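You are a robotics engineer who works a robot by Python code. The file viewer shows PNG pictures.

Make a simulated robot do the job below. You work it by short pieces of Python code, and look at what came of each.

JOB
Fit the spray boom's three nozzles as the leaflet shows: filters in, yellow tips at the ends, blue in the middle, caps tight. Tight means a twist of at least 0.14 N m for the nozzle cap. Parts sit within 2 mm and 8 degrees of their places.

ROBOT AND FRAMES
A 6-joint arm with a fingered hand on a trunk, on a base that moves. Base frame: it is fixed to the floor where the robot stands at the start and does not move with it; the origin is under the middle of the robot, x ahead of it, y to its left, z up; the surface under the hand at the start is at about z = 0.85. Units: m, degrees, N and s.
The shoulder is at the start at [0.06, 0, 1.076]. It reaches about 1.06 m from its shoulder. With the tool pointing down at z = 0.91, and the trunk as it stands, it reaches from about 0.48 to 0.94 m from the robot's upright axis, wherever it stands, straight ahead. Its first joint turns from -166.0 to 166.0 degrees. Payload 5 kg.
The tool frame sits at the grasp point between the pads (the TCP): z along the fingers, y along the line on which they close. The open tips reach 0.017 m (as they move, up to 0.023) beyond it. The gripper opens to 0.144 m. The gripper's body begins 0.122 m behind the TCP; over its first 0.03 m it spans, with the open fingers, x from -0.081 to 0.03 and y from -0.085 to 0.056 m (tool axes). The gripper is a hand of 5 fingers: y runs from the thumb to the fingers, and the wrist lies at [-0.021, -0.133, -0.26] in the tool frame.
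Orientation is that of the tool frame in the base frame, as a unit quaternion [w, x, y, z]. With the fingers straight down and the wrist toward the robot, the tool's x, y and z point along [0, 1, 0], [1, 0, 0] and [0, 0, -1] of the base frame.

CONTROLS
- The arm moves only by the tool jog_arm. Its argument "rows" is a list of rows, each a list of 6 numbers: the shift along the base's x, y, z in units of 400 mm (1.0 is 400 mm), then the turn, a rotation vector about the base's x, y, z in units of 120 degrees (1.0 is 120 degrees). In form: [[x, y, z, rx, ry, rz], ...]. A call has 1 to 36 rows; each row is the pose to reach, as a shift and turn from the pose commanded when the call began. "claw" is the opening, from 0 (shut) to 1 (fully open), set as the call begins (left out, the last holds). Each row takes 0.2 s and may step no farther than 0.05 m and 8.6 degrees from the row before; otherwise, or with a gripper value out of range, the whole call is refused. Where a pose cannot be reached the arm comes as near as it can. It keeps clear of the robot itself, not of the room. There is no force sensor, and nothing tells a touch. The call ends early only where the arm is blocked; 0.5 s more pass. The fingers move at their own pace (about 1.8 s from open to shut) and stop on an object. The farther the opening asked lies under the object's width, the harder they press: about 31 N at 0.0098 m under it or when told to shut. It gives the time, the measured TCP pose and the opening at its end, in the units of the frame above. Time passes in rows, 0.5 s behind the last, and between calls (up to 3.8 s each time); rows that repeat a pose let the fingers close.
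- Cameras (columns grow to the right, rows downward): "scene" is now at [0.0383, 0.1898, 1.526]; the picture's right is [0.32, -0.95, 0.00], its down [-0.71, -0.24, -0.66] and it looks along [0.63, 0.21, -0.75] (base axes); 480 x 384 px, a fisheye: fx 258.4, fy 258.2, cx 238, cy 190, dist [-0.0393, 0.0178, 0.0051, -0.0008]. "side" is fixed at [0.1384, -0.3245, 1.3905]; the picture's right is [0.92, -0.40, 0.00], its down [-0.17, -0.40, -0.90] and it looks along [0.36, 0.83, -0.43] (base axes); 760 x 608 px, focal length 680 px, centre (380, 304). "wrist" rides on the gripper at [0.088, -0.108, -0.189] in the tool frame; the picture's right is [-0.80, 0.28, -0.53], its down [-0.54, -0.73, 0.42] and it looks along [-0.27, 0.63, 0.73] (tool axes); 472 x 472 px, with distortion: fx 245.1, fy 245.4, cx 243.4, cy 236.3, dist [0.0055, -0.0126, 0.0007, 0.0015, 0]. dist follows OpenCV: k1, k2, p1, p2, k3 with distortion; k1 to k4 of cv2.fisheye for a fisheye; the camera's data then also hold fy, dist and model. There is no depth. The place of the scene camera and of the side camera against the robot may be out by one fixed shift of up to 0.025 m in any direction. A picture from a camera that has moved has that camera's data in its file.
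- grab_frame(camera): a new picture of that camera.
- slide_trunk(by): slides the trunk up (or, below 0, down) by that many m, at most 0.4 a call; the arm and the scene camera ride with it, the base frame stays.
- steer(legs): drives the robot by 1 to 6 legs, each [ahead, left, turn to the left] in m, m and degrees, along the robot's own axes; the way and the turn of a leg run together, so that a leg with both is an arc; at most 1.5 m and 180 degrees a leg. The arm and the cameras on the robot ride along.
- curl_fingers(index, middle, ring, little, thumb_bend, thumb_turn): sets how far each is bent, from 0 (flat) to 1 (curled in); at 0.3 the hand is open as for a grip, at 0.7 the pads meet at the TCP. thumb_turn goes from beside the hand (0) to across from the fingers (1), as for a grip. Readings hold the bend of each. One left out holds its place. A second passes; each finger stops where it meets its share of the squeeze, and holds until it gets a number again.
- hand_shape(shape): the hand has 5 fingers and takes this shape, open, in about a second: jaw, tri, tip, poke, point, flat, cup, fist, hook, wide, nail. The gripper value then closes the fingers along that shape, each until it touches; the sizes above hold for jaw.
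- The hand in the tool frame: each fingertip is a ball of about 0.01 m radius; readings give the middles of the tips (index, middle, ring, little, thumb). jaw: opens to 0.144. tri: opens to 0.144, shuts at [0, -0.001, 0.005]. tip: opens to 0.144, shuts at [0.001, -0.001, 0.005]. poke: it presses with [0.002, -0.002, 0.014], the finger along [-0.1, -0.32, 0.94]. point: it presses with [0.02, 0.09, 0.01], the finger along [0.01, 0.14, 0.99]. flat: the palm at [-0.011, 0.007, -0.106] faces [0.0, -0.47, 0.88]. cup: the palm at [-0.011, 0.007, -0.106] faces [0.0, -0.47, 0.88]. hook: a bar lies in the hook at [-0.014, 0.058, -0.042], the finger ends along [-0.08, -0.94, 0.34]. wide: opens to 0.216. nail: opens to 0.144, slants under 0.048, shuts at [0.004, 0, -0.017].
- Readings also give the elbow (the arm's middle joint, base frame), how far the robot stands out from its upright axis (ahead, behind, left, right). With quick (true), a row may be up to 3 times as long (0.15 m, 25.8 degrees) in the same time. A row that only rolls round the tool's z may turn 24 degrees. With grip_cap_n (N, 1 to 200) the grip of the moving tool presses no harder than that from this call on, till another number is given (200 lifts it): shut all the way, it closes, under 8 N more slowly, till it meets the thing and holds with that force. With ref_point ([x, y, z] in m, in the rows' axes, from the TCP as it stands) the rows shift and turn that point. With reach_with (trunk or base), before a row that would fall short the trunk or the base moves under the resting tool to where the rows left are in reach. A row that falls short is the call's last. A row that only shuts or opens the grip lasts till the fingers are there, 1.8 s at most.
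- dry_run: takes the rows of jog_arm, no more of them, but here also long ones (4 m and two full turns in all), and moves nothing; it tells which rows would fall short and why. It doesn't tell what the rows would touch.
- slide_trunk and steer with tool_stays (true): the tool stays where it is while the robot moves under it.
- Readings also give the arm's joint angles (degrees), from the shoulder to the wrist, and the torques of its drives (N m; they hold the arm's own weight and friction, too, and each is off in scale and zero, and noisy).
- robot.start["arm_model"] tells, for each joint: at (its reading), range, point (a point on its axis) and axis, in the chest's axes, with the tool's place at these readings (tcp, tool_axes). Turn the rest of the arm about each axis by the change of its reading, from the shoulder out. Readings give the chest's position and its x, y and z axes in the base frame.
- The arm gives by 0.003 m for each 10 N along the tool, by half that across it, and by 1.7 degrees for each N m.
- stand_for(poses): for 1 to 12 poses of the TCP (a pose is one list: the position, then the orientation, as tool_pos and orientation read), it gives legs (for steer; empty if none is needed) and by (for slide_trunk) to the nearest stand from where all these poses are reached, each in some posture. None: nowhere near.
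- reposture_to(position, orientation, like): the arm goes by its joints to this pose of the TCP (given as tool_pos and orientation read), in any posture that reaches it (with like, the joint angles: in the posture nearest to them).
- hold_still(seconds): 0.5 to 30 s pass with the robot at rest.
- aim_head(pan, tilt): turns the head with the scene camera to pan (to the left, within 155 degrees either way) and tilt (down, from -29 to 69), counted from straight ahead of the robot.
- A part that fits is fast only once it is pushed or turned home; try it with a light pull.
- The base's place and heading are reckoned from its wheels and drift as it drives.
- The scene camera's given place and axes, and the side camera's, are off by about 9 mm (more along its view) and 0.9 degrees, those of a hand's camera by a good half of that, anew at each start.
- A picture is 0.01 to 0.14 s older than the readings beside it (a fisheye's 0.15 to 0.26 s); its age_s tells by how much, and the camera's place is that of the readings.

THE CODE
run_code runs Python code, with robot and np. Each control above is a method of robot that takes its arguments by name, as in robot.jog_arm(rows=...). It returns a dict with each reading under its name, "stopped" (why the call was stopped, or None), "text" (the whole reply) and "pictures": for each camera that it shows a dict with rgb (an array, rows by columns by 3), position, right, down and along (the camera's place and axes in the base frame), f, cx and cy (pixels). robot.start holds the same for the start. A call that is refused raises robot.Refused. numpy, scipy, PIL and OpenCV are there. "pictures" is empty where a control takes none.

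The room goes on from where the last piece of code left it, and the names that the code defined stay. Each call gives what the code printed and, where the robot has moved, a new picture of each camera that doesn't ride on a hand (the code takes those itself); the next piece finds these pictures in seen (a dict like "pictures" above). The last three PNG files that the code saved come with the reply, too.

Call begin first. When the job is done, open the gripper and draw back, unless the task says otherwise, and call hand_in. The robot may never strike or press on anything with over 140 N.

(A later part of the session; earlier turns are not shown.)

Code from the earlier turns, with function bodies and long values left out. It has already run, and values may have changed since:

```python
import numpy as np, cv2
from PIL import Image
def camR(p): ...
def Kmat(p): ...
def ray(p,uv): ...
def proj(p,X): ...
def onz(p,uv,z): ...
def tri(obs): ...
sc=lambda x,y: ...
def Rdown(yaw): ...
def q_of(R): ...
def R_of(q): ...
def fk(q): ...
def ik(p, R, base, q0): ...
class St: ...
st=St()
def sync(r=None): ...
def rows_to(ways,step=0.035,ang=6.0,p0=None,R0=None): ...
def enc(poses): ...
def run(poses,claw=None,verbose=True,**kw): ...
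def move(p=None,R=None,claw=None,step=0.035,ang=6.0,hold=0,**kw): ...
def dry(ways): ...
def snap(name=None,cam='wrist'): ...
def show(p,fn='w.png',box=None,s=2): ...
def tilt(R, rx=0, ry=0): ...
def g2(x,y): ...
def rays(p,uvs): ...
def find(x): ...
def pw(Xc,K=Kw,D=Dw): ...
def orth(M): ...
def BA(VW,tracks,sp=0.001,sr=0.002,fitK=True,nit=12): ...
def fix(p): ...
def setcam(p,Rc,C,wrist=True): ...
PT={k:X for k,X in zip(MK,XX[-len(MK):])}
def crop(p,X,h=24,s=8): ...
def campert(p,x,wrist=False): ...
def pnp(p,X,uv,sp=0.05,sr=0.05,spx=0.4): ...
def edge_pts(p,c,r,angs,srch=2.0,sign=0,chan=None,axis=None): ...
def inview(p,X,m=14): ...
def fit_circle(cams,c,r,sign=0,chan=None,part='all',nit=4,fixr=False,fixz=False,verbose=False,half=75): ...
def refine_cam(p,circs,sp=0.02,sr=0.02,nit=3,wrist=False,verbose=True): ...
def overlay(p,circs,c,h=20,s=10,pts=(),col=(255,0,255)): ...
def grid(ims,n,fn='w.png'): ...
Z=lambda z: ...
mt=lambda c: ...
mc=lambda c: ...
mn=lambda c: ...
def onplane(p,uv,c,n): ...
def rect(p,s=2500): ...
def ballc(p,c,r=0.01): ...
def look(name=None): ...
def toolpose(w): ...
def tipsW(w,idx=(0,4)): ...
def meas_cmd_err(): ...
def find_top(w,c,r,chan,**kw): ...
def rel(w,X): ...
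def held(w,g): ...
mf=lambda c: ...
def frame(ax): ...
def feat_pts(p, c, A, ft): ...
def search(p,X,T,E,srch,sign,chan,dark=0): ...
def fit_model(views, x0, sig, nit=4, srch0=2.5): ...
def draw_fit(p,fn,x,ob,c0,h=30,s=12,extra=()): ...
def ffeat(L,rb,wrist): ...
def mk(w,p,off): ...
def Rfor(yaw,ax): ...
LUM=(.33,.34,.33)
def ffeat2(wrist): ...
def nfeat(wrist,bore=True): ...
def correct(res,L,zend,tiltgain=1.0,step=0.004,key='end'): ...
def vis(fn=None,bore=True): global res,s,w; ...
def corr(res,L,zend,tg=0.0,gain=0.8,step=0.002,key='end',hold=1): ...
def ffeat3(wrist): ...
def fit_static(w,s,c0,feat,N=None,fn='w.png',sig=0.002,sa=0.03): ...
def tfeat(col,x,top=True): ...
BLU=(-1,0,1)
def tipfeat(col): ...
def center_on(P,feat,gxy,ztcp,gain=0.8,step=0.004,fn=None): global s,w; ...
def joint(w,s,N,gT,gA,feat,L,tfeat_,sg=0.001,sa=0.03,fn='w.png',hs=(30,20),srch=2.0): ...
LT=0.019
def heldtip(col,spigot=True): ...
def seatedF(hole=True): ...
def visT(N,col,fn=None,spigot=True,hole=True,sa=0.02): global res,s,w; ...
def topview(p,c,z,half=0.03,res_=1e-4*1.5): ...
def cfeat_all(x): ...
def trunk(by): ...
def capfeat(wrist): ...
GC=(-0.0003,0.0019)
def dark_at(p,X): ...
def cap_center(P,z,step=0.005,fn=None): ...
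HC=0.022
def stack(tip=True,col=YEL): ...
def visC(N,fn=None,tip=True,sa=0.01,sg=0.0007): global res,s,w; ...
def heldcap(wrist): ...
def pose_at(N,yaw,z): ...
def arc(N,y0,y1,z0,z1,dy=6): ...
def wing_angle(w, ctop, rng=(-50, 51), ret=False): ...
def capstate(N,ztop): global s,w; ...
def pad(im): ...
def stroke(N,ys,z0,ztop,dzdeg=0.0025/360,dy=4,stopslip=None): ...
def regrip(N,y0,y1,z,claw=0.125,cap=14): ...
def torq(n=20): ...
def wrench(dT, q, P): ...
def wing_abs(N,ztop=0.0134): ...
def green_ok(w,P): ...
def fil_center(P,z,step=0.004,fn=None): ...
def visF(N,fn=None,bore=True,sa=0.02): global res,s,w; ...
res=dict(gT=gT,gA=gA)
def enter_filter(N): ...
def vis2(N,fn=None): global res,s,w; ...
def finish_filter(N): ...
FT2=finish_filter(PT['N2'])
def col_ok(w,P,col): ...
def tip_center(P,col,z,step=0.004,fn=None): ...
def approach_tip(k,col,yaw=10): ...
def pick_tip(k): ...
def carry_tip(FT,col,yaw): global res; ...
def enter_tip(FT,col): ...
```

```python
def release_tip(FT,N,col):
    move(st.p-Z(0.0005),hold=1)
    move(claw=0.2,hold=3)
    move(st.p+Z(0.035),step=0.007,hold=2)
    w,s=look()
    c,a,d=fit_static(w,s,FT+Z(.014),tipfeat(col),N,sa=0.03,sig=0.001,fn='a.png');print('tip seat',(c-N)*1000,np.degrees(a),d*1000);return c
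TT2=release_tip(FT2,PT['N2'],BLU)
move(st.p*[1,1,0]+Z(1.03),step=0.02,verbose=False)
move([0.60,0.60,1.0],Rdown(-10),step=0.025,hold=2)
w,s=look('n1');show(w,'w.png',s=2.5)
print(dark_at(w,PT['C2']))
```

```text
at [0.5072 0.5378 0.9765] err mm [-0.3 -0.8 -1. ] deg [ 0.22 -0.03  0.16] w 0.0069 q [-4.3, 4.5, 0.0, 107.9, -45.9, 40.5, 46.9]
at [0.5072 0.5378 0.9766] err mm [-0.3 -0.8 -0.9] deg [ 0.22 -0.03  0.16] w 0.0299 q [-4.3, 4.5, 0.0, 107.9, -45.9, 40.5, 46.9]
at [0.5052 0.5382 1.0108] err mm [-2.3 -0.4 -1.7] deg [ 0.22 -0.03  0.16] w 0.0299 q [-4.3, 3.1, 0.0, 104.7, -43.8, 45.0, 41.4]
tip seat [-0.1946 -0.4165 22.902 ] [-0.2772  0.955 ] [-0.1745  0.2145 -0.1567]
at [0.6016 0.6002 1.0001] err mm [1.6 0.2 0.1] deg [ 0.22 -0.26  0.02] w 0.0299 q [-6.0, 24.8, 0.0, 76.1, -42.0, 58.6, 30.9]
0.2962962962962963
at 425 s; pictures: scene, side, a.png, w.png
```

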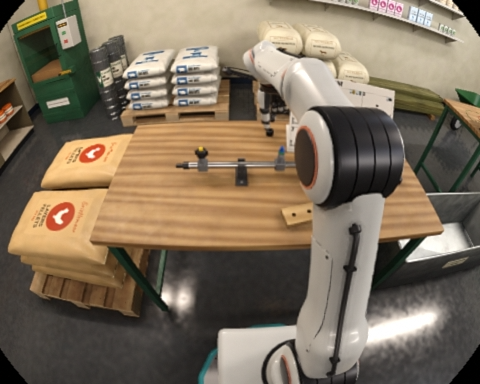

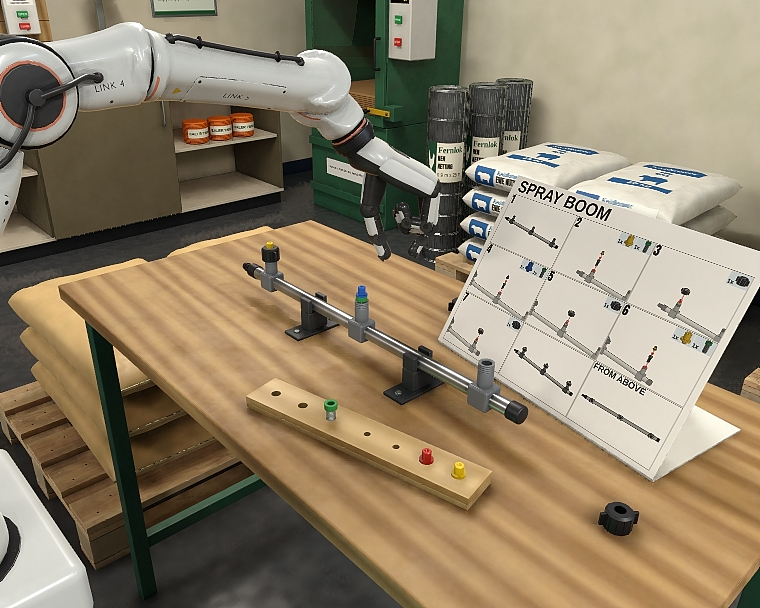

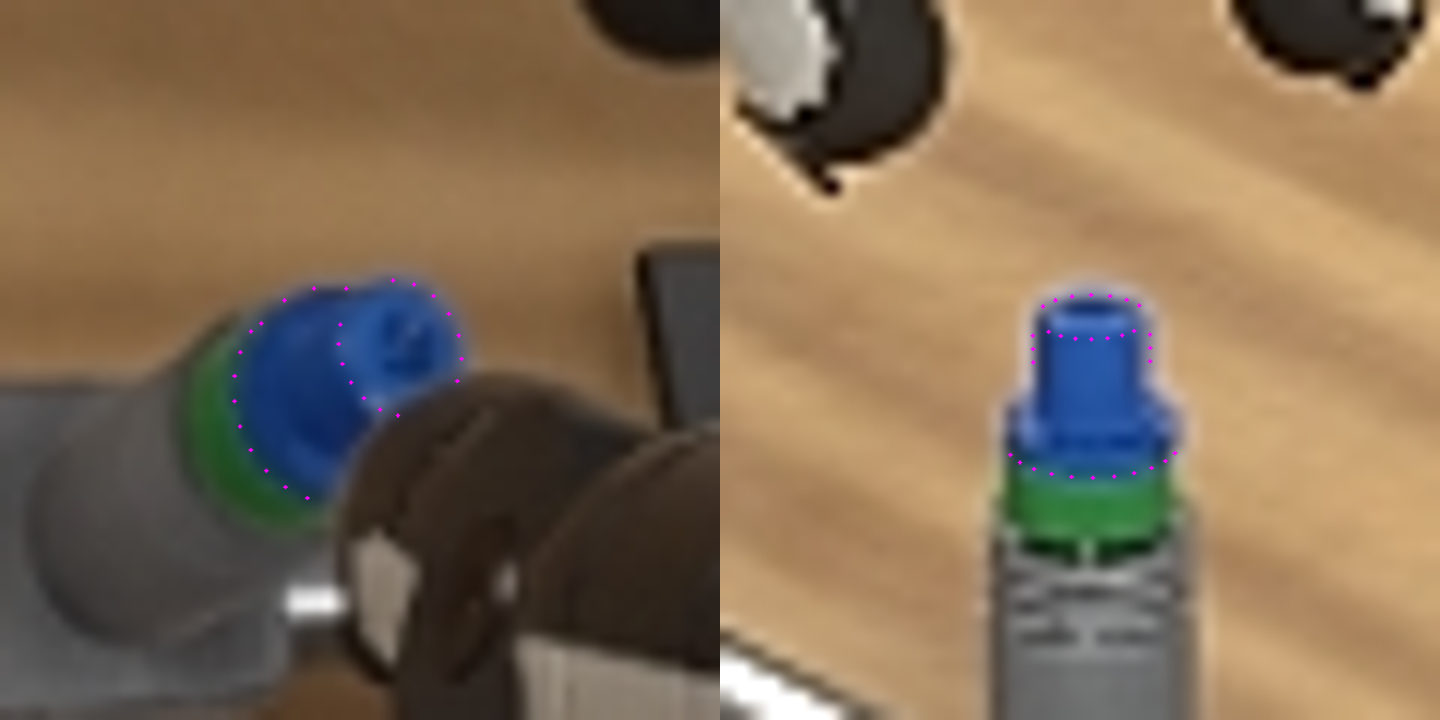

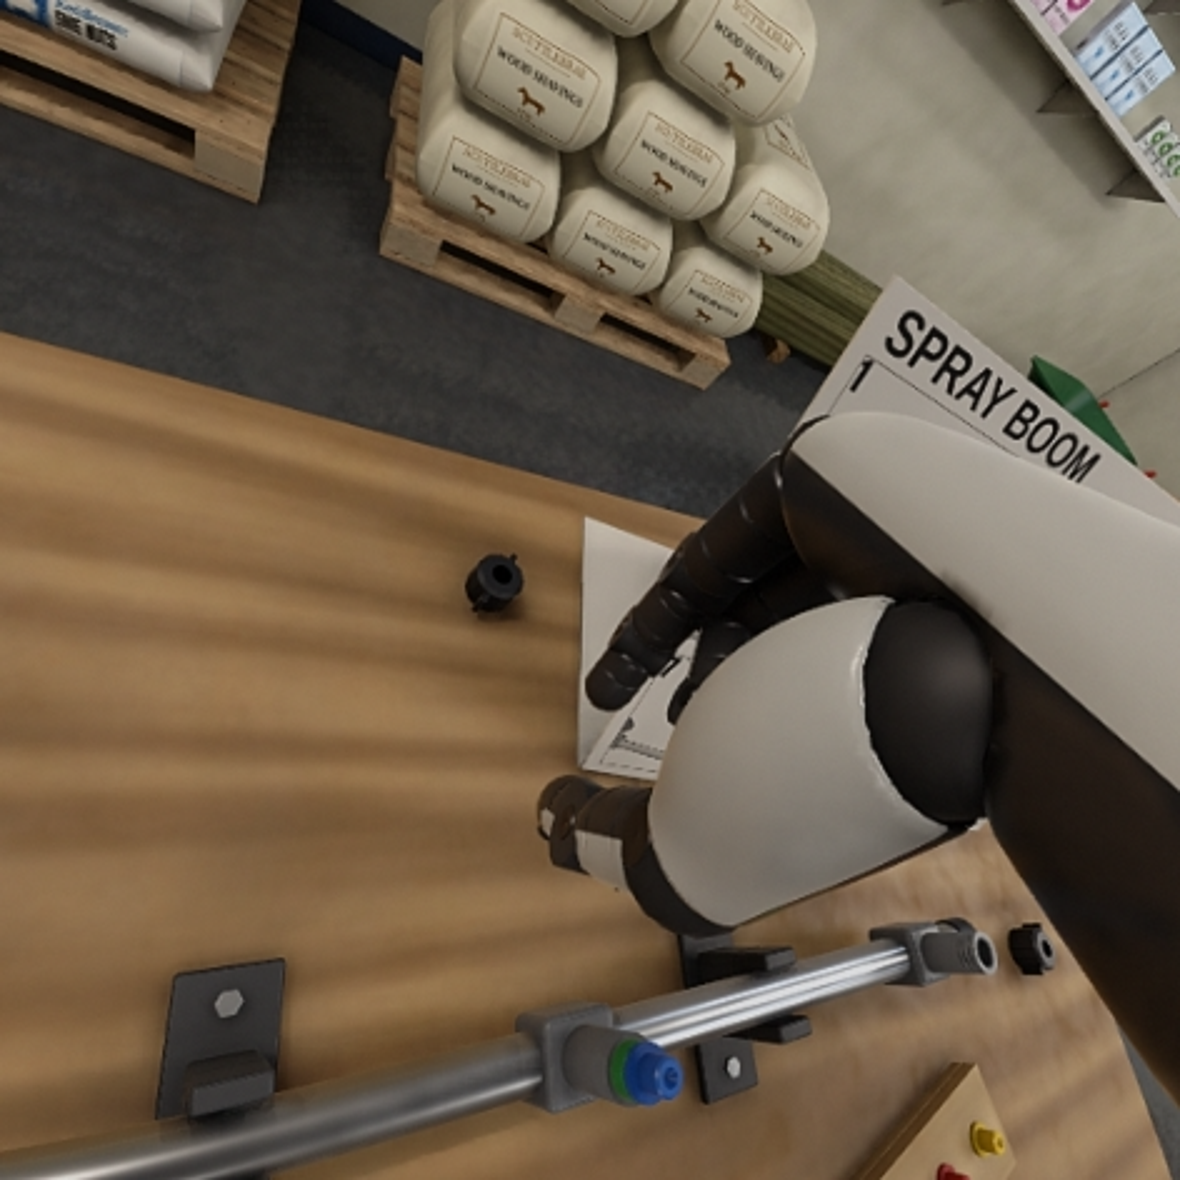

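```python
LO=np.array([0.6435,0.5301,0.8535]);LX=np.array([0.7148,0.1155,0.8534])-LO;LY=np.array([0.7905,0.5566,1.1123])-LO
def leaf_dist(X):
    a=np.clip((X-LO)@LX/(LX@LX),0,1);b=np.clip((X-LO)@LY/(LY@LY),0,1)
    return np.linalg.norm(X-(LO+a[:,None]*LX+b[:,None]*LY),axis=1)
def boxpts(a,b,n=7): return np.array(np.meshgrid(*[np.linspace(a[i],b[i],n) for i in range(3)])).reshape(3,-1).T
HP=np.vstack([boxpts([-.082,-.03,-.13],[.034,.10,-.035],9),boxpts([-.082,-.094,-.184],[.034,.06,-.12],9),boxpts([-.025,-.094,-.13],[.025,.06,.02])])
HS=[(np.array([-.021,-.06,-.17])+t*np.array([0,-.073,-.09]),.055) for t in np.linspace(0,1,5)]+[(np.array([.088,-.108,-.189]),.035)]
def clearance(p,R):
    return min(leaf_dist(p+R.apply(HP)).min(),min(leaf_dist((p+R.apply(c))[None])[0]-r for c,r in HS))
for yaw in (20,30,40):
    for lean in (0,10,15,20,25):
        R=tilt(Rdown(yaw),0,-lean);print(yaw,lean,'top moves',R.apply([0,0,-1]).round(2),[round(clearance(PT['C2']+Z(z),R),3) for z in (0,0.03,0.06)])
```

```text
20 0 top moves [0. 0. 1.] [np.float64(0.001), np.float64(0.001), np.float64(0.001)]
20 10 top moves [-0.06  0.16  0.98] [np.float64(0.007), np.float64(0.003), np.float64(0.003)]
20 15 top moves [-0.09  0.24  0.97] [np.float64(0.015), np.float64(0.009), np.float64(0.003)]
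20 20 top moves [-0.12  0.32  0.94] [np.float64(0.022), np.float64(0.014), np.float64(0.006)]
20 25 top moves [-0.14  0.4   0.91] [np.float64(0.027), np.float64(0.017), np.float64(0.008)]
30 0 top moves [0. 0. 1.] [np.float64(-0.001), np.float64(0.001), np.float64(0.001)]
30 10 top moves [-0.09  0.15  0.98] [np.float64(0.004), np.float64(0.004), np.float64(0.001)]
30 15 top moves [-0.13  0.22  0.97] [np.float64(0.013), np.float64(0.01), np.float64(0.004)]
30 20 top moves [-0.17  0.3   0.94] [np.float64(0.02), np.float64(0.012), np.float64(0.008)]
30 25 top moves [-0.21  0.37  0.91] [np.float64(0.021), np.float64(0.011), np.float64(0.012)]
40 0 top moves [0. 0. 1.] [np.float64(-0.011), np.float64(0.001), np.float64(0.001)]
40 10 top moves [-0.11  0.13  0.98] [np.float64(0.002), np.float64(0.001), np.float64(0.002)]
40 15 top moves [-0.17  0.2   0.97] [np.float64(0.006), np.float64(0.005), np.float64(0.002)]
40 20 top moves [-0.22  0.26  0.94] [np.float64(0.013), np.float64(0.005), np.float64(0.001)]
40 25 top moves [-0.27  0.32  0.91] [np.float64(0.016), np.float64(0.006), np.float64(0.0)]
at 425 s; pictures: none, as the robot has not moved
```

```python
move([0.60,0.66,1.0],Rdown(20),step=0.025,verbose=False)
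trunk(0.055)
RL=tilt(Rdown(31),0,-20)
BALL=np.array([0.001,0.0,0.005])
def lean_pose(c,R,back=0,zb=0.8663): return np.r_[c[:2],zb]-R.apply(BALL+[0,0,back])
ways=[(lean_pose(PT['C2'],RL,0.10),RL),(lean_pose(PT['C2'],RL,0.04),RL),(lean_pose(PT['C2'],RL,0),RL)]
ps=rows_to(ways,0.01,3);print('min clearance',min(clearance(*p) for p in ps))
t=dry(ways);print(t[:200])
if t.startswith('every row'):
    move(*ways[0],claw=0.42,step=0.02,ang=4,hold=1);move(*ways[1],step=0.012,hold=2)
    w,s=look('o1');print(dark_at(w,PT['C2']))
    c=fit_circle([w],PT['C2'],.0064,1,LUM,fixr=True,fixz=True)[:3];print((c-PT['C2'])*1000)
    show(w,'w.png',s=2)
```

```text
trunk None [-0.1334, 0.3336, 1.0453] [ 0.2 -0.4 -1.4]
at [0.6003 0.6593 0.9986] err mm [ 0.1 -0.3  0. ] deg [0. 0. 0.] w 0.0299 q [-4.6, 28.3, 0.0, 78.2, -13.8, 42.3, -5.9]
min clearance 0.01945233543700169
every row is in reach
fingertips at the last pose, as now bent (base frame): [[0.757, 0.631, 0.866], [0.725, 0.625, 0.938], [0.73, 0.609, 0.957], [0.735, 0.598, 0.971], [0.714, 0.605, 0.867]]
at [0.7164 0.6481 0.9664] err mm [-2.1 -0.8  1.1] deg [-0.07 -0.1  -0.27] w 0.0589 q [-5.5, 48.7, 0.0, 50.9, -30.5, 48.4, -16.9]
at [0.7277 0.629  0.9079] err mm [-1.4 -2.3 -1. ] deg [-0.07 -0.1  -0.27] w 0.0589 q [-3.7, 51.1, 0.0, 54.9, -29.2, 40.6, -13.9]
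0.48148148148148145
[ 0.4923 -0.9454  0.    ]
at 432 s; pictures: scene, side, w.png
```

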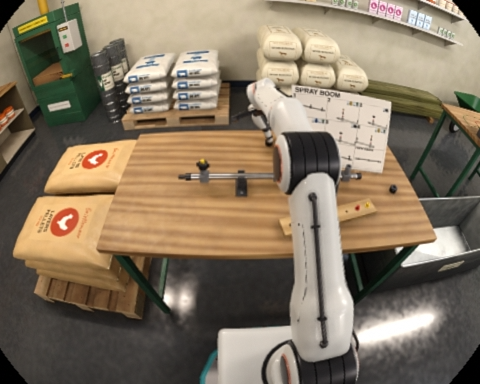

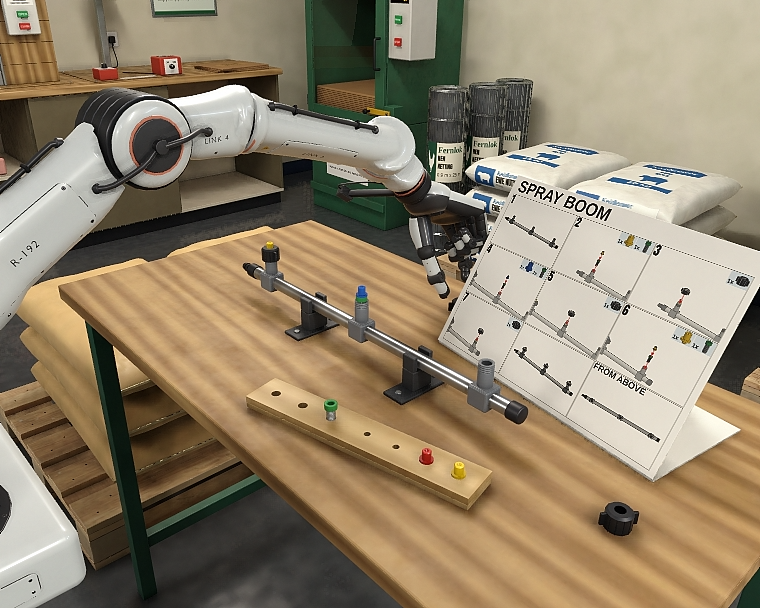

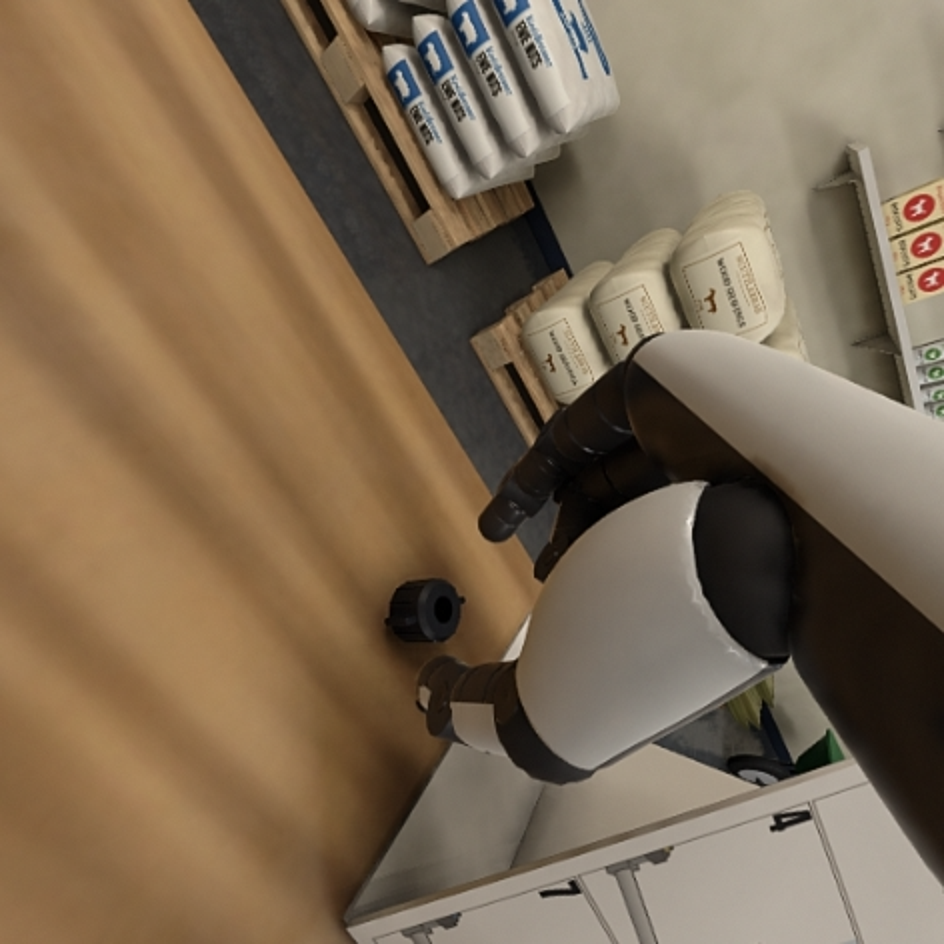

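```python
def lean_center(back,step=0.006):
    global w,s
    w,s=look()
    if dark_at(w,PT['C2'])>25: show(w);raise RuntimeError('cap not at its place')
    c=fit_circle([w],PT['C2'],.0064,1,LUM,fixr=True,fixz=True)[:3];tp,Rt=toolpose(w)
    e=np.r_[c[:2],0.8663]-(tp+Rt@BALL);print('ball to goal',(e*1000).round(1),st.last['fingertips'][0],st.last['fingertips'][4])
    if back is not None: move(st.p+e-RL.apply([0,0,back]),step=step,hold=1)
lean_center(0.012);lean_center(0.0,0.003);lean_center(None)
grid([overlay(p,[],PT['C2']-Z(.005),h,720//(2*h)) for p,h in ((w,60),(s,60))],2)
```

```text
ball to goal [  8.6 -10.8 -37. ] [-0.0001, 0.0401, 0.0045] [-0.0006, -0.0427, 0.0045]
at [0.7361 0.6234 0.883 ] err mm [ 0.6 -0.6 -0.2] deg [-0.07 -0.1  -0.27] w 0.0589 q [-3.0, 53.5, 0.0, 54.2, -28.6, 38.5, -13.6]
ball to goal [  0.2  -3.9 -11.8] [-0.0001, 0.0401, 0.0045] [-0.0006, -0.0427, 0.0045]
at [0.7345 0.6191 0.8701] err mm [-1.2 -1.  -1.3] deg [-0.07 -0.1  -0.27] w 0.0589 q [-2.7, 53.6, 0.0, 55.8, -28.7, 36.4, -12.4]
ball to goal [ 1.  -0.1  0.3] [-0.0001, 0.0401, 0.0045] [-0.0006, -0.0427, 0.0045]
at 435 s; pictures: scene, side, w.png
```

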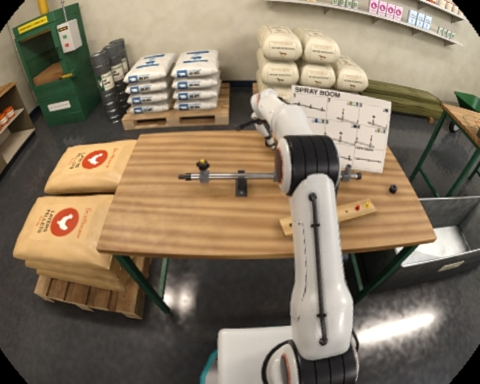

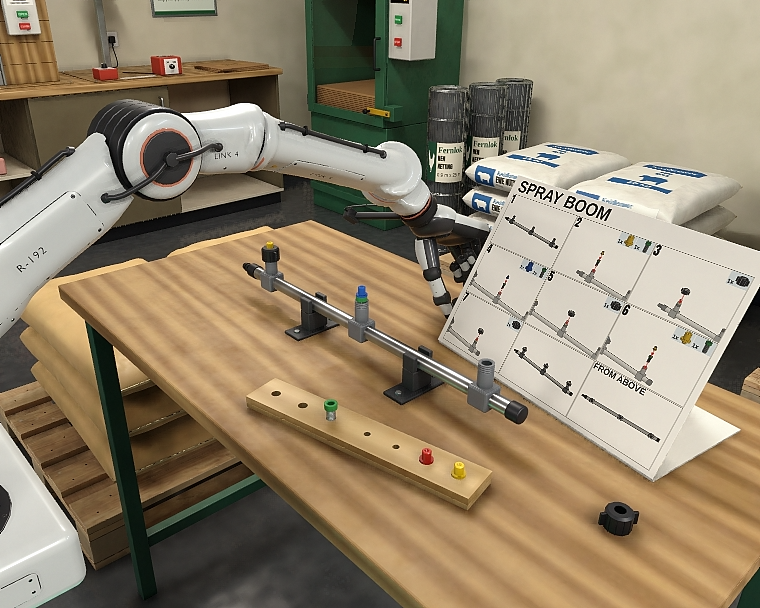

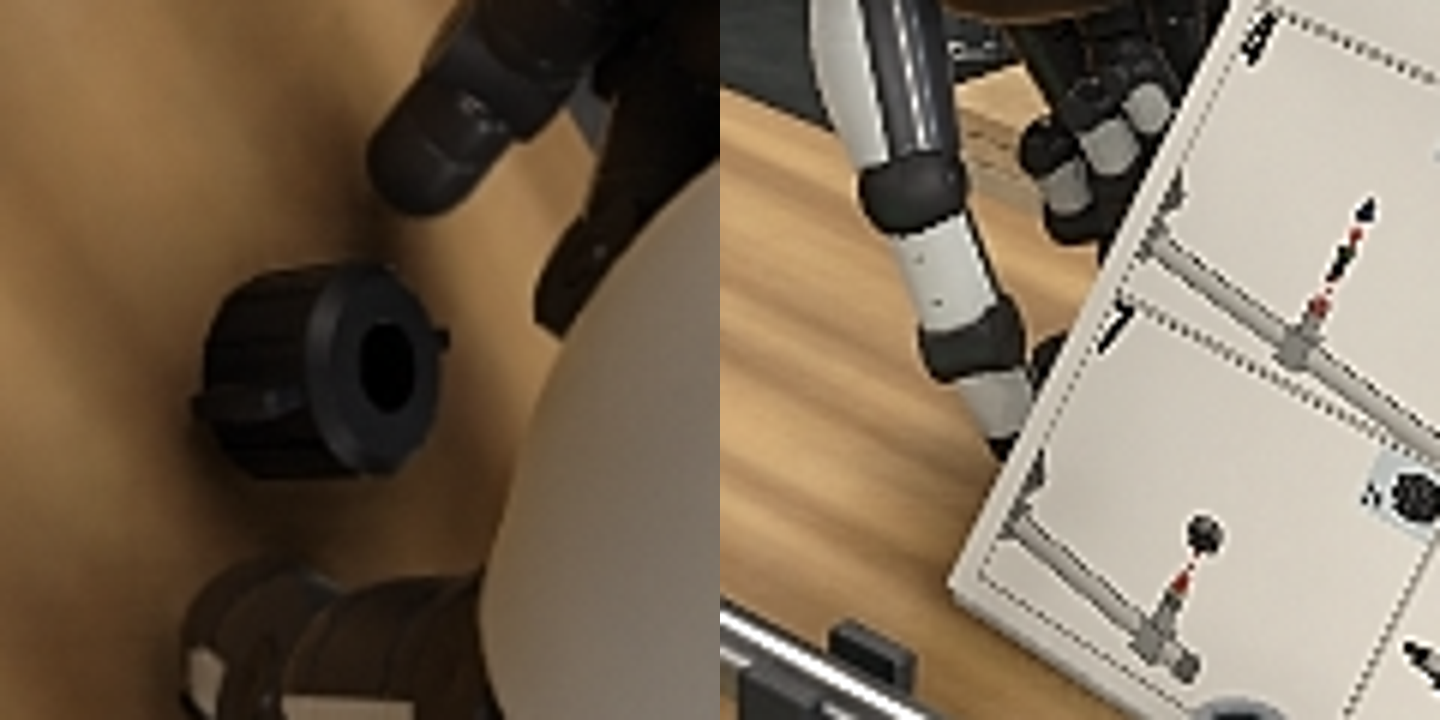

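```python
move(claw=0.28,hold=1,verbose=False)
r=move(claw=0.175,hold=4,grip_cap_n=14);print(r['fingertips'][0],r['fingertips'][4])
w0,s0=look();zpick=st.p[2]
r=move(st.p+RL.apply([0,0,-0.012]),step=0.003,hold=1);print(r['fingertips'][0],r['fingertips'][4])
r=move(st.p+np.array([-0.03,0.04,0]),step=0.01,hold=1)
w,s=look('o2');cc=held(w,BALL)
grid([overlay(w0,[],held(w0,BALL),45,8),overlay(w,[],cc,45,8)],2)
```

```text
at [0.7345 0.6191 0.8703] err mm [-1.2 -1.  -1.1] deg [-0.07 -0.1  -0.27] w 0.0279 q [-2.7, 53.6, 0.0, 55.8, -28.7, 36.4, -12.4]
[-0.0001, 0.0208, 0.0053] [-0.0001, -0.0246, 0.0047]
at [0.7343 0.6213 0.8831] err mm [ 0.7 -2.3  0.4] deg [-0.07 -0.1  -0.27] w 0.0253 q [-3.0, 53.0, 0.0, 55.1, -28.7, 37.9, -13.2]
[0.0002, 0.0218, 0.0061] [-0.0001, -0.0246, 0.0047]
at [0.7042 0.6624 0.8823] err mm [ 0.6 -1.2 -0.4] deg [-0.14 -0.21 -0.31] w 0.0253 q [-7.0, 50.6, 0.0, 59.5, -34.0, 37.5, -5.1]
at 442 s; pictures: scene, side, w.png
```

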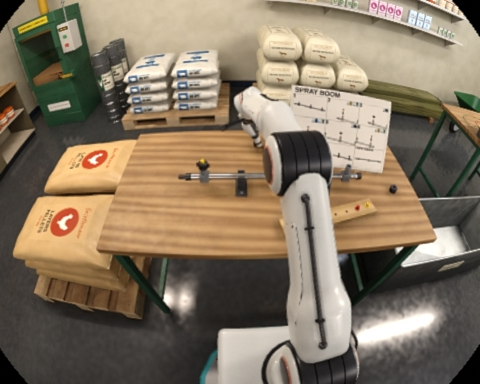

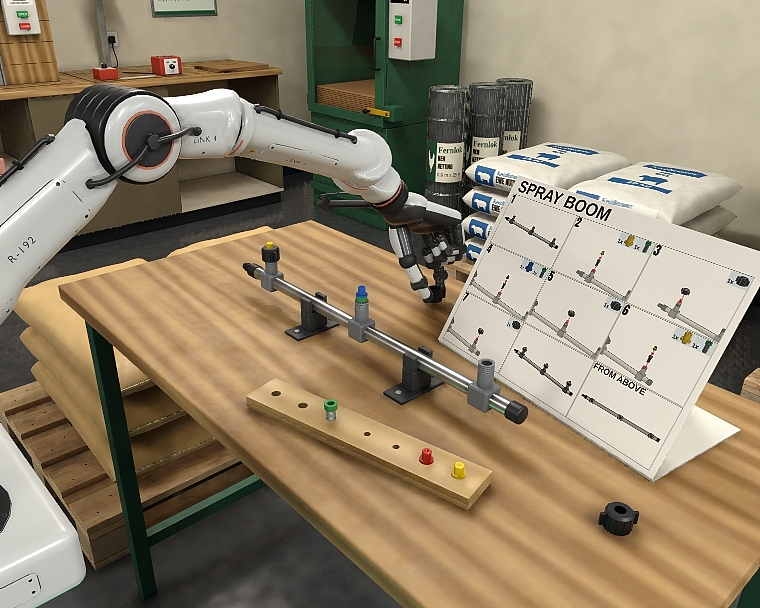

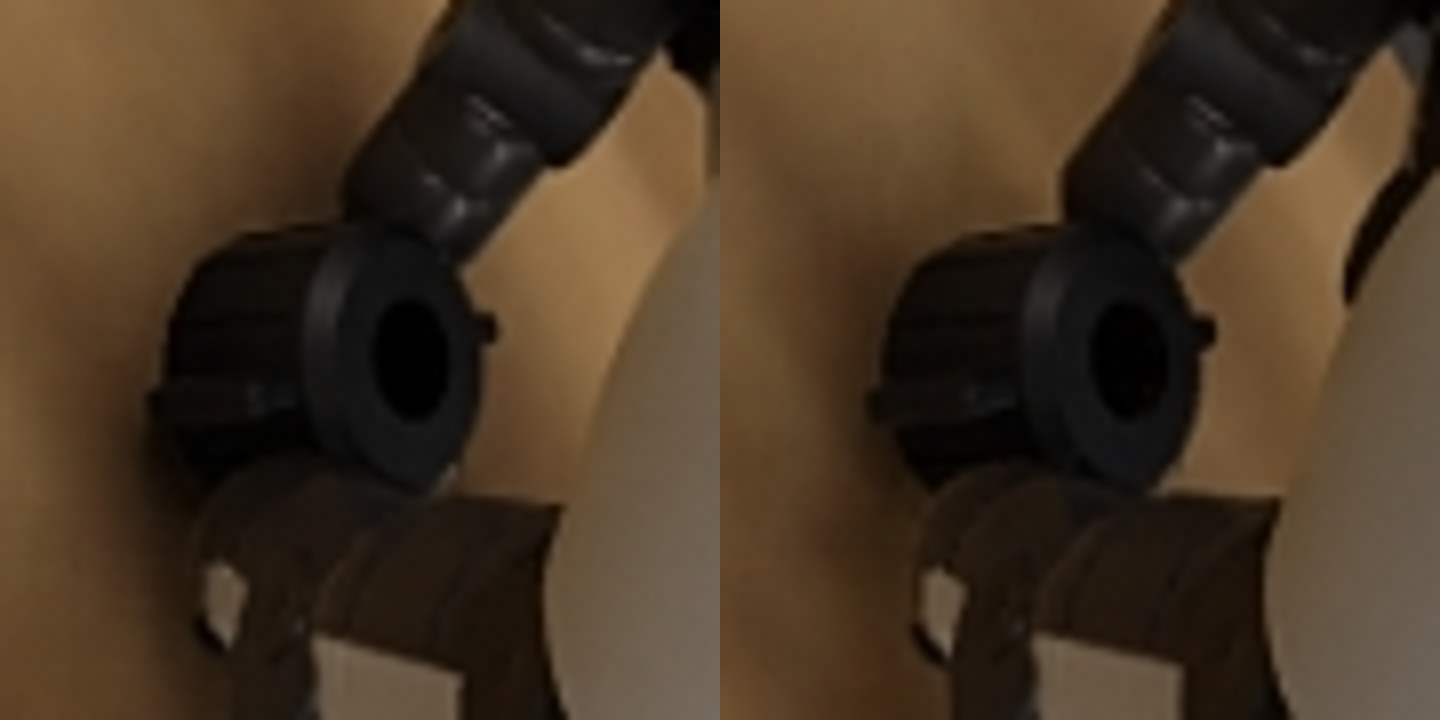

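```python
R2=tilt(Rdown(-3),0,-20);goal=np.array([0.645,0.69,0])
pg=lean_pose(goal,R2)
ways=[(pg+Z(0.014),R2),(pg,R2)]
ps=rows_to(ways,0.01,3);print('min clearance',min(clearance(*p) for p in ps));t=dry(ways);print(t[:100])
assert t.startswith('every row')
move(pg+Z(0.014),R2,step=0.012,ang=4,hold=1)
dz=0.8705-st.last['tool_pos'][2]
move(st.p+Z(dz),step=0.003,hold=2)
move(claw=0.42,hold=3)
move(st.p+R2.apply([0,0,-0.05]),step=0.01,hold=2)
w,s=look('o3');c,a,d=fit_static(w,s,np.r_[goal[:2],0.872],capfeat,sa=0.003,sig=0.003,fn='a.png');print(c,d*1000,dark_at(w,c-d))
Image.fromarray(topview(w,c-d,0.8675)).save('w.png')
```

```text
min clearance 0.05486878775032386
every row is in reach
fingertips at the last pose, as now bent (base frame): [[0.666, 0.687, 0.865],
at [0.6445 0.6913 0.8825] err mm [-0.5  0.5 -2.8] deg [-0.22 -0.22 -0.17] w 0.0265 q [-16.5, 55.9, 0.0, 50.0, -62.5, 70.7, 29.4]
at [0.6456 0.6893 0.8725] err mm [ 0.6 -1.5 -0.8] deg [-0.21 -0.18  0.07] w 0.0251 q [-16.4, 56.5, 0.0, 50.4, -62.5, 69.6, 30.6]
at [0.6456 0.6892 0.8725] err mm [ 0.6 -1.6 -0.8] deg [-0.21 -0.18  0.07] w 0.0585 q [-16.4, 56.5, 0.0, 50.4, -62.5, 69.6, 30.6]
at [0.6463 0.7072 0.9202] err mm [ 0.4 -0.6 -0.1] deg [-0.21 -0.18  0.07] w 0.0585 q [-17.5, 58.1, 0.0, 41.1, -62.7, 77.6, 22.7]
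[0.6438 0.6889 0.8723] [ 0.3164 -0.1601 -0.091 ] 3.3333333333333335
at 450 s; pictures: scene, side, a.png, w.png
```

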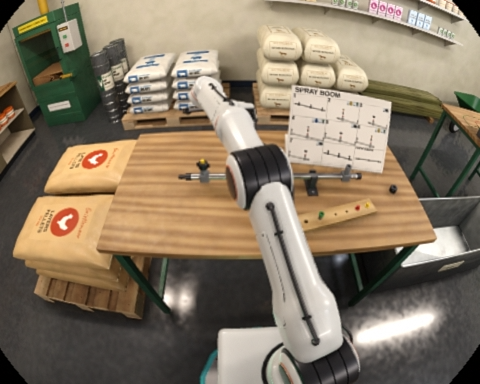

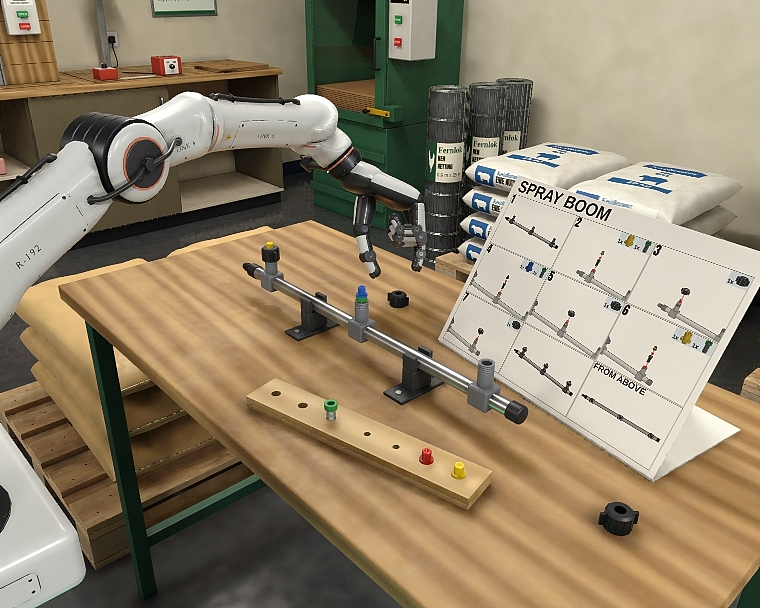

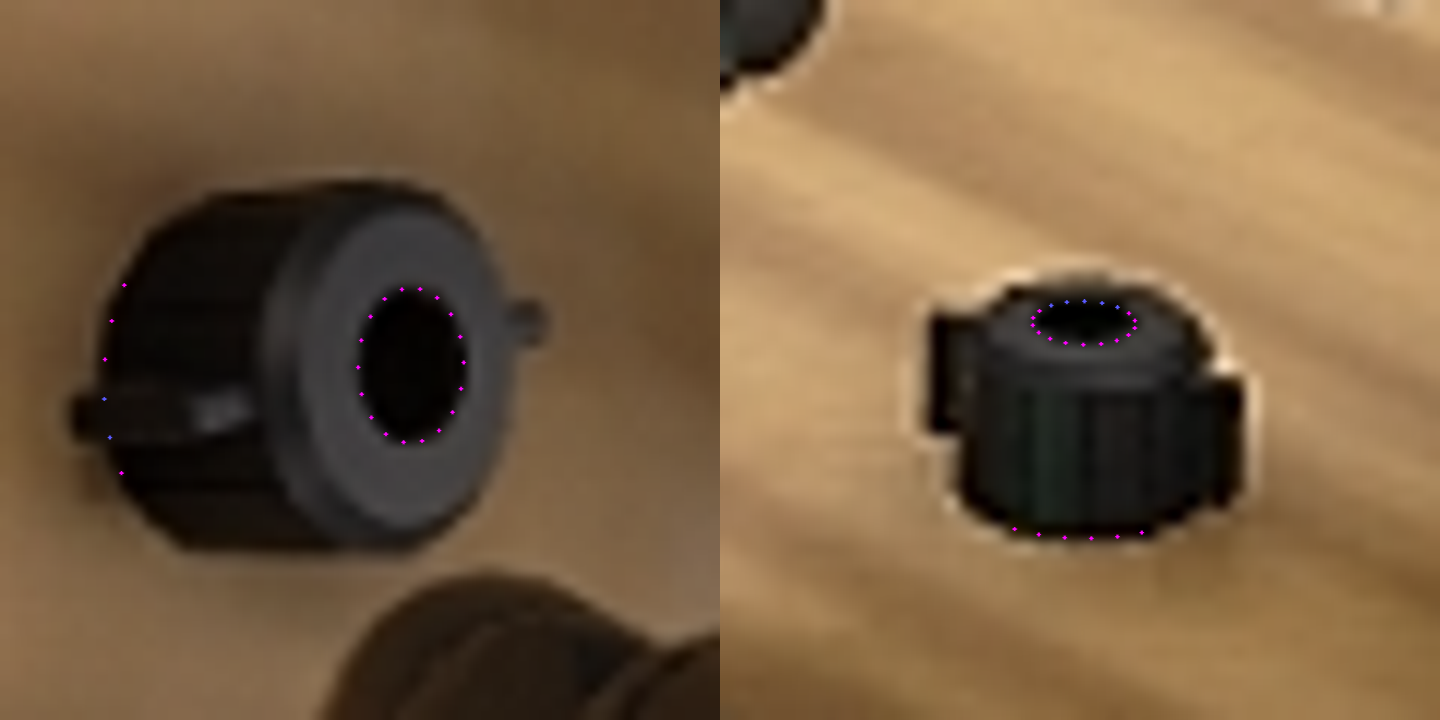

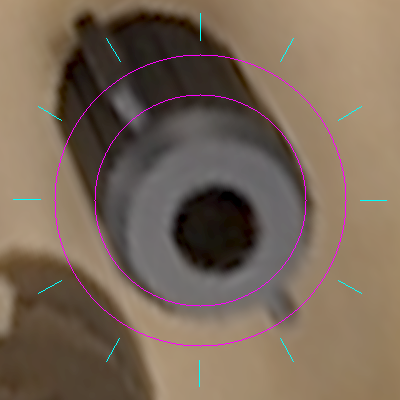

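```python
PT['C2']=np.r_[c[:2],0.872];R1=Rdown(37)
ways=[(PT['C2']+Z(0.07),R1),(PT['C2']-Z(0.003),R1)]
ps=rows_to(ways,0.01,3);print('min clearance',min(clearance(*p) for p in ps));t=dry(ways);assert t.startswith('every row')
move(PT['C2']+Z(0.07),R1,step=0.015,ang=4)
st.last=robot.hand_shape(shape='tri');move(claw=0.4,hold=2,verbose=False)
def approach_cap(P):
    move(P+Z(0.03)-st.R.apply([GC[0],GC[1],0]),step=0.012,hold=1)
    cap_center(P,0.882,0.007);cap_center(P,0.8705,0.003);e=cap_center(P,None)
    if np.hypot(e[0]-GC[0],e[1]-GC[1])>0.0012: cap_center(P,0.8705,0.003);cap_center(P,None)
    grid([overlay(p,[],P-Z(.005),h,720//(2*h)) for p,h in ((w,60),(s,36))],2)
approach_cap(PT['C2'])
```

```text
min clearance 0.0694928848156555
at [0.6449 0.6889 0.9411] err mm [ 1.1  0.  -0.9] deg [-0.15 -0.05 -0.23] w 0.0585 q [-2.3, 41.9, 0.0, 64.6, 3.5, 44.7, -36.5]
at [0.644  0.686  0.9001] err mm [ 1.9 -2.  -1.9] deg [-0.05  0.15 -0.23] w 0.0573 q [-2.2, 43.6, 0.0, 67.5, 6.7, 39.6, -37.1]
rel [ 2.27  1.22 28.21] tcp z 0.9004 [0.0122, 0.0392, 0.0051] [0.0002, -0.0392, 0.0046]
at [0.64   0.6892 0.8826] err mm [-0.5 -0.1 -1. ] deg [-0.15  0.2  -0.23] w 0.0573 q [-2.5, 44.2, 0.0, 69.2, 8.2, 37.0, -37.1]
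rel [-2.25  3.   11.05] tcp z 0.8832 [0.0122, 0.0392, 0.0051] [0.0002, -0.0392, 0.0046]
at [0.6407 0.6889 0.8703] err mm [-1.4  0.3 -0.6] deg [-0.15  0.2  -0.23] w 0.0573 q [-2.4, 44.9, 0.0, 69.8, 9.4, 35.5, -37.7]
rel [-0.68  3.3  -1.98] tcp z 0.8702 [0.0122, 0.0392, 0.0051] [0.0002, -0.0392, 0.0046]
rel [-0.67  3.3  -2.11] tcp z 0.8701 [0.0122, 0.0392, 0.0051] [0.0002, -0.0392, 0.0046]
at [0.6422 0.6881 0.8711] err mm [-1.  -0.9 -0.2] deg [-0.15  0.2  -0.23] w 0.0573 q [-2.4, 45.0, 0.0, 69.5, 9.2, 35.8, -37.7]
rel [-0.26  2.59 -0.74] tcp z 0.8715 [0.0122, 0.0392, 0.0051] [0.0002, -0.0392, 0.0046]
at 460 s; pictures: scene, side, w.png
```

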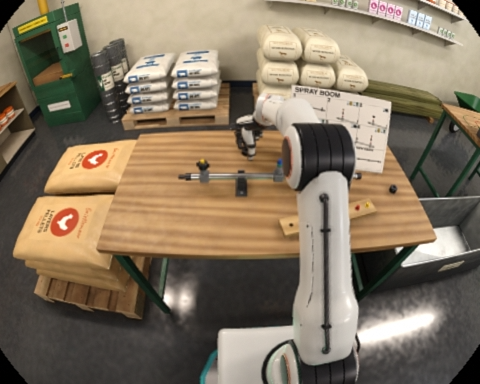

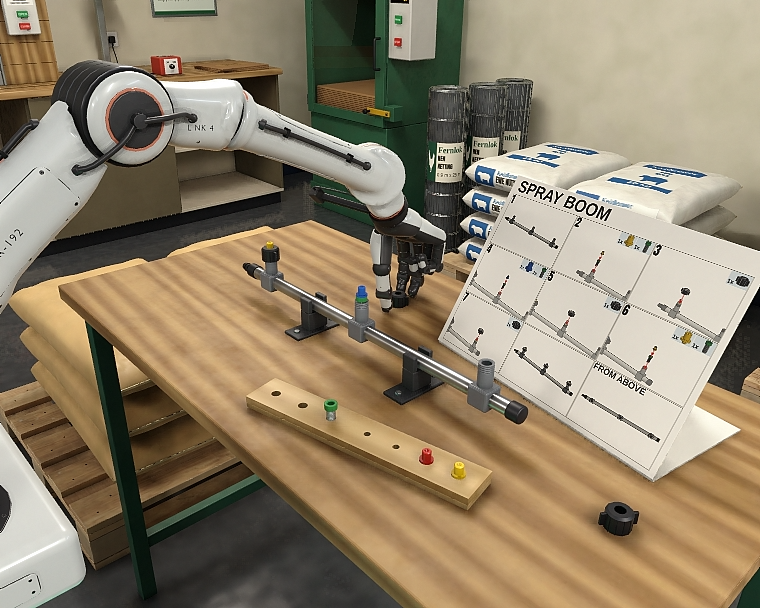

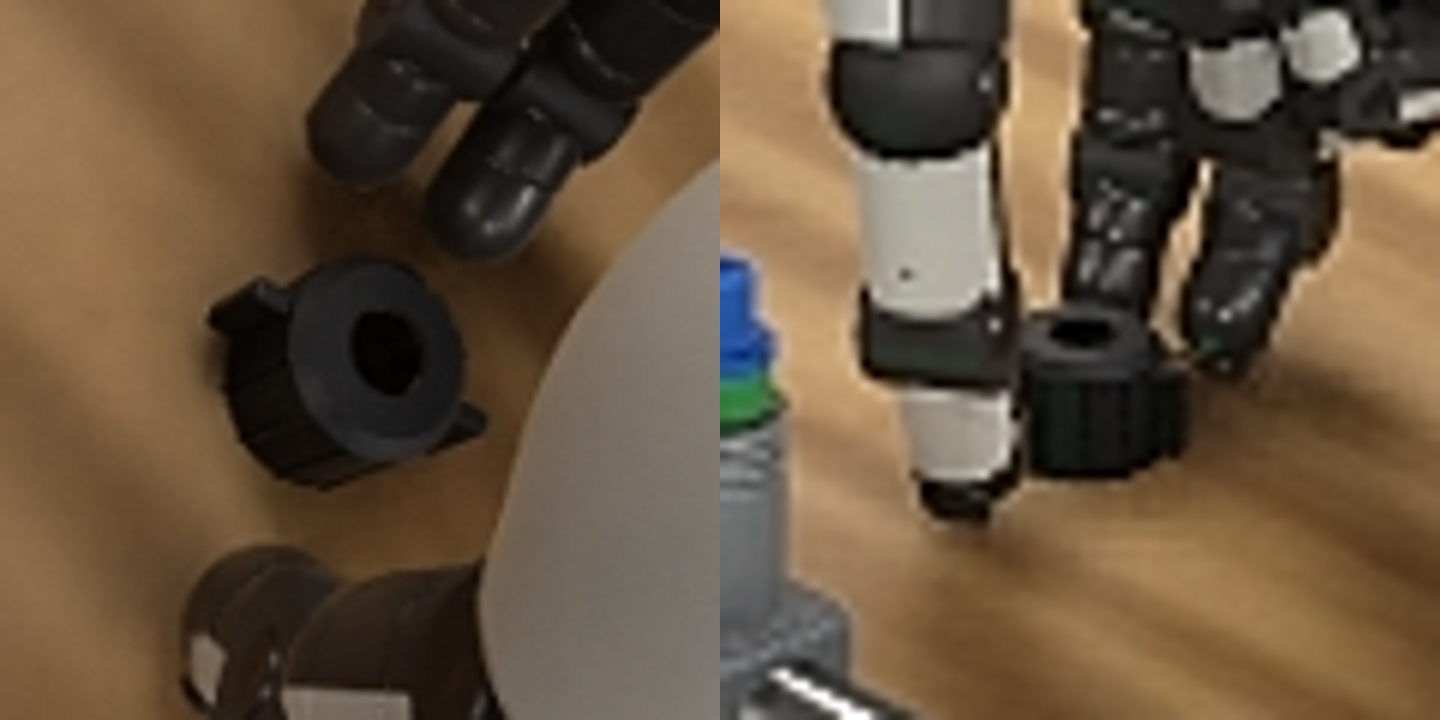

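```python
def heldcap_full(wrist):
    if wrist: return [('c',0,.0064,0,345,24,1,LUM),('c',-HC,.0157,150,205,10,1,LUM),('c',-.0025,.0157,-35,5,5,1,LUM)]
    return [('c',0,.0064,90,270,9,1,LUM),('c',-HC,.0157,115,245,16,1,LUM)]
def visC(N,fn=None,tip=True,sa=0.01,sg=0.0007,full=True):
    global w,s,res
    w,s=look();res=joint(w,s,N,res['gT'],res['gA'],heldcap_full if full else heldcap,HC,stack(tip),sa=sa,sg=sg,fn=fn,hs=(45,30));return res
def pick_cap():
    move(claw=0.25,hold=1,verbose=False)
    r=move(claw=0.125,hold=4,grip_cap_n=14)
    r=move(st.p+Z(0.012),step=0.003,hold=1);print([r['fingertips'][i] for i in (0,1,4)])
    assert r['grip_width']>0.0195
def carry_cap(N,yaw):
    global res
    gT=np.array([0,0.0026,-0.002]);gA=np.array([0,0,-1.]);R1=Rdown(yaw)
    move(st.p*[1,1,0]+Z(1.03),step=0.02,verbose=False)
    move(N+Z(0.06+HC)-R1.apply(gT),R1,step=0.02,ang=4,verbose=False)
    move(N+Z(0.035+HC)-R1.apply(gT),R1,step=0.008,hold=2)
    res=dict(gT=gT,gA=gA);visC(N,'w.png',sa=0.04,sg=0.001)
move(st.p-Z(0.001),hold=1)
pick_cap();carry_cap(PT['N2'],5)
```

```text
at [0.6422 0.688  0.871 ] err mm [-1.  -1.   0.7] deg [-0.15  0.2  -0.23] w 0.0573 q [-2.4, 45.0, 0.0, 69.5, 9.2, 35.7, -37.7]
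at [0.6422 0.688  0.871 ] err mm [-1.  -1.   0.7] deg [-0.05  0.15 -0.23] w 0.0234 q [-2.4, 45.0, 0.0, 69.5, 9.2, 35.7, -37.7]
at [0.6428 0.6893 0.8833] err mm [-0.4  0.3  1. ] deg [-0.05  0.15 -0.23] w 0.0231 q [-2.4, 44.6, 0.0, 68.4, 8.1, 37.4, -37.3]
[[0.0125, 0.0199, 0.0046], [-0.0122, 0.0219, 0.0054], [0.0015, -0.0212, 0.0038]]
at [0.5057 0.5379 1.002 ] err mm [ 0.4 -1.1 -1.3] deg [-0.01  0.32 -0.38] w 0.0228 q [-0.2, 7.5, 0.0, 105.9, -25.4, 36.8, 15.5]
gT [ 0.26  2.96 -2.81] gA [-0.015  0.013] d [-0.37  0.2  -1.03] | top [ 0.59 -0.7  56.06] end [ 0.18 -0.42 34.06] tilt [ 1.1 -0.7]
at 472 s; pictures: scene, side, w.png
```

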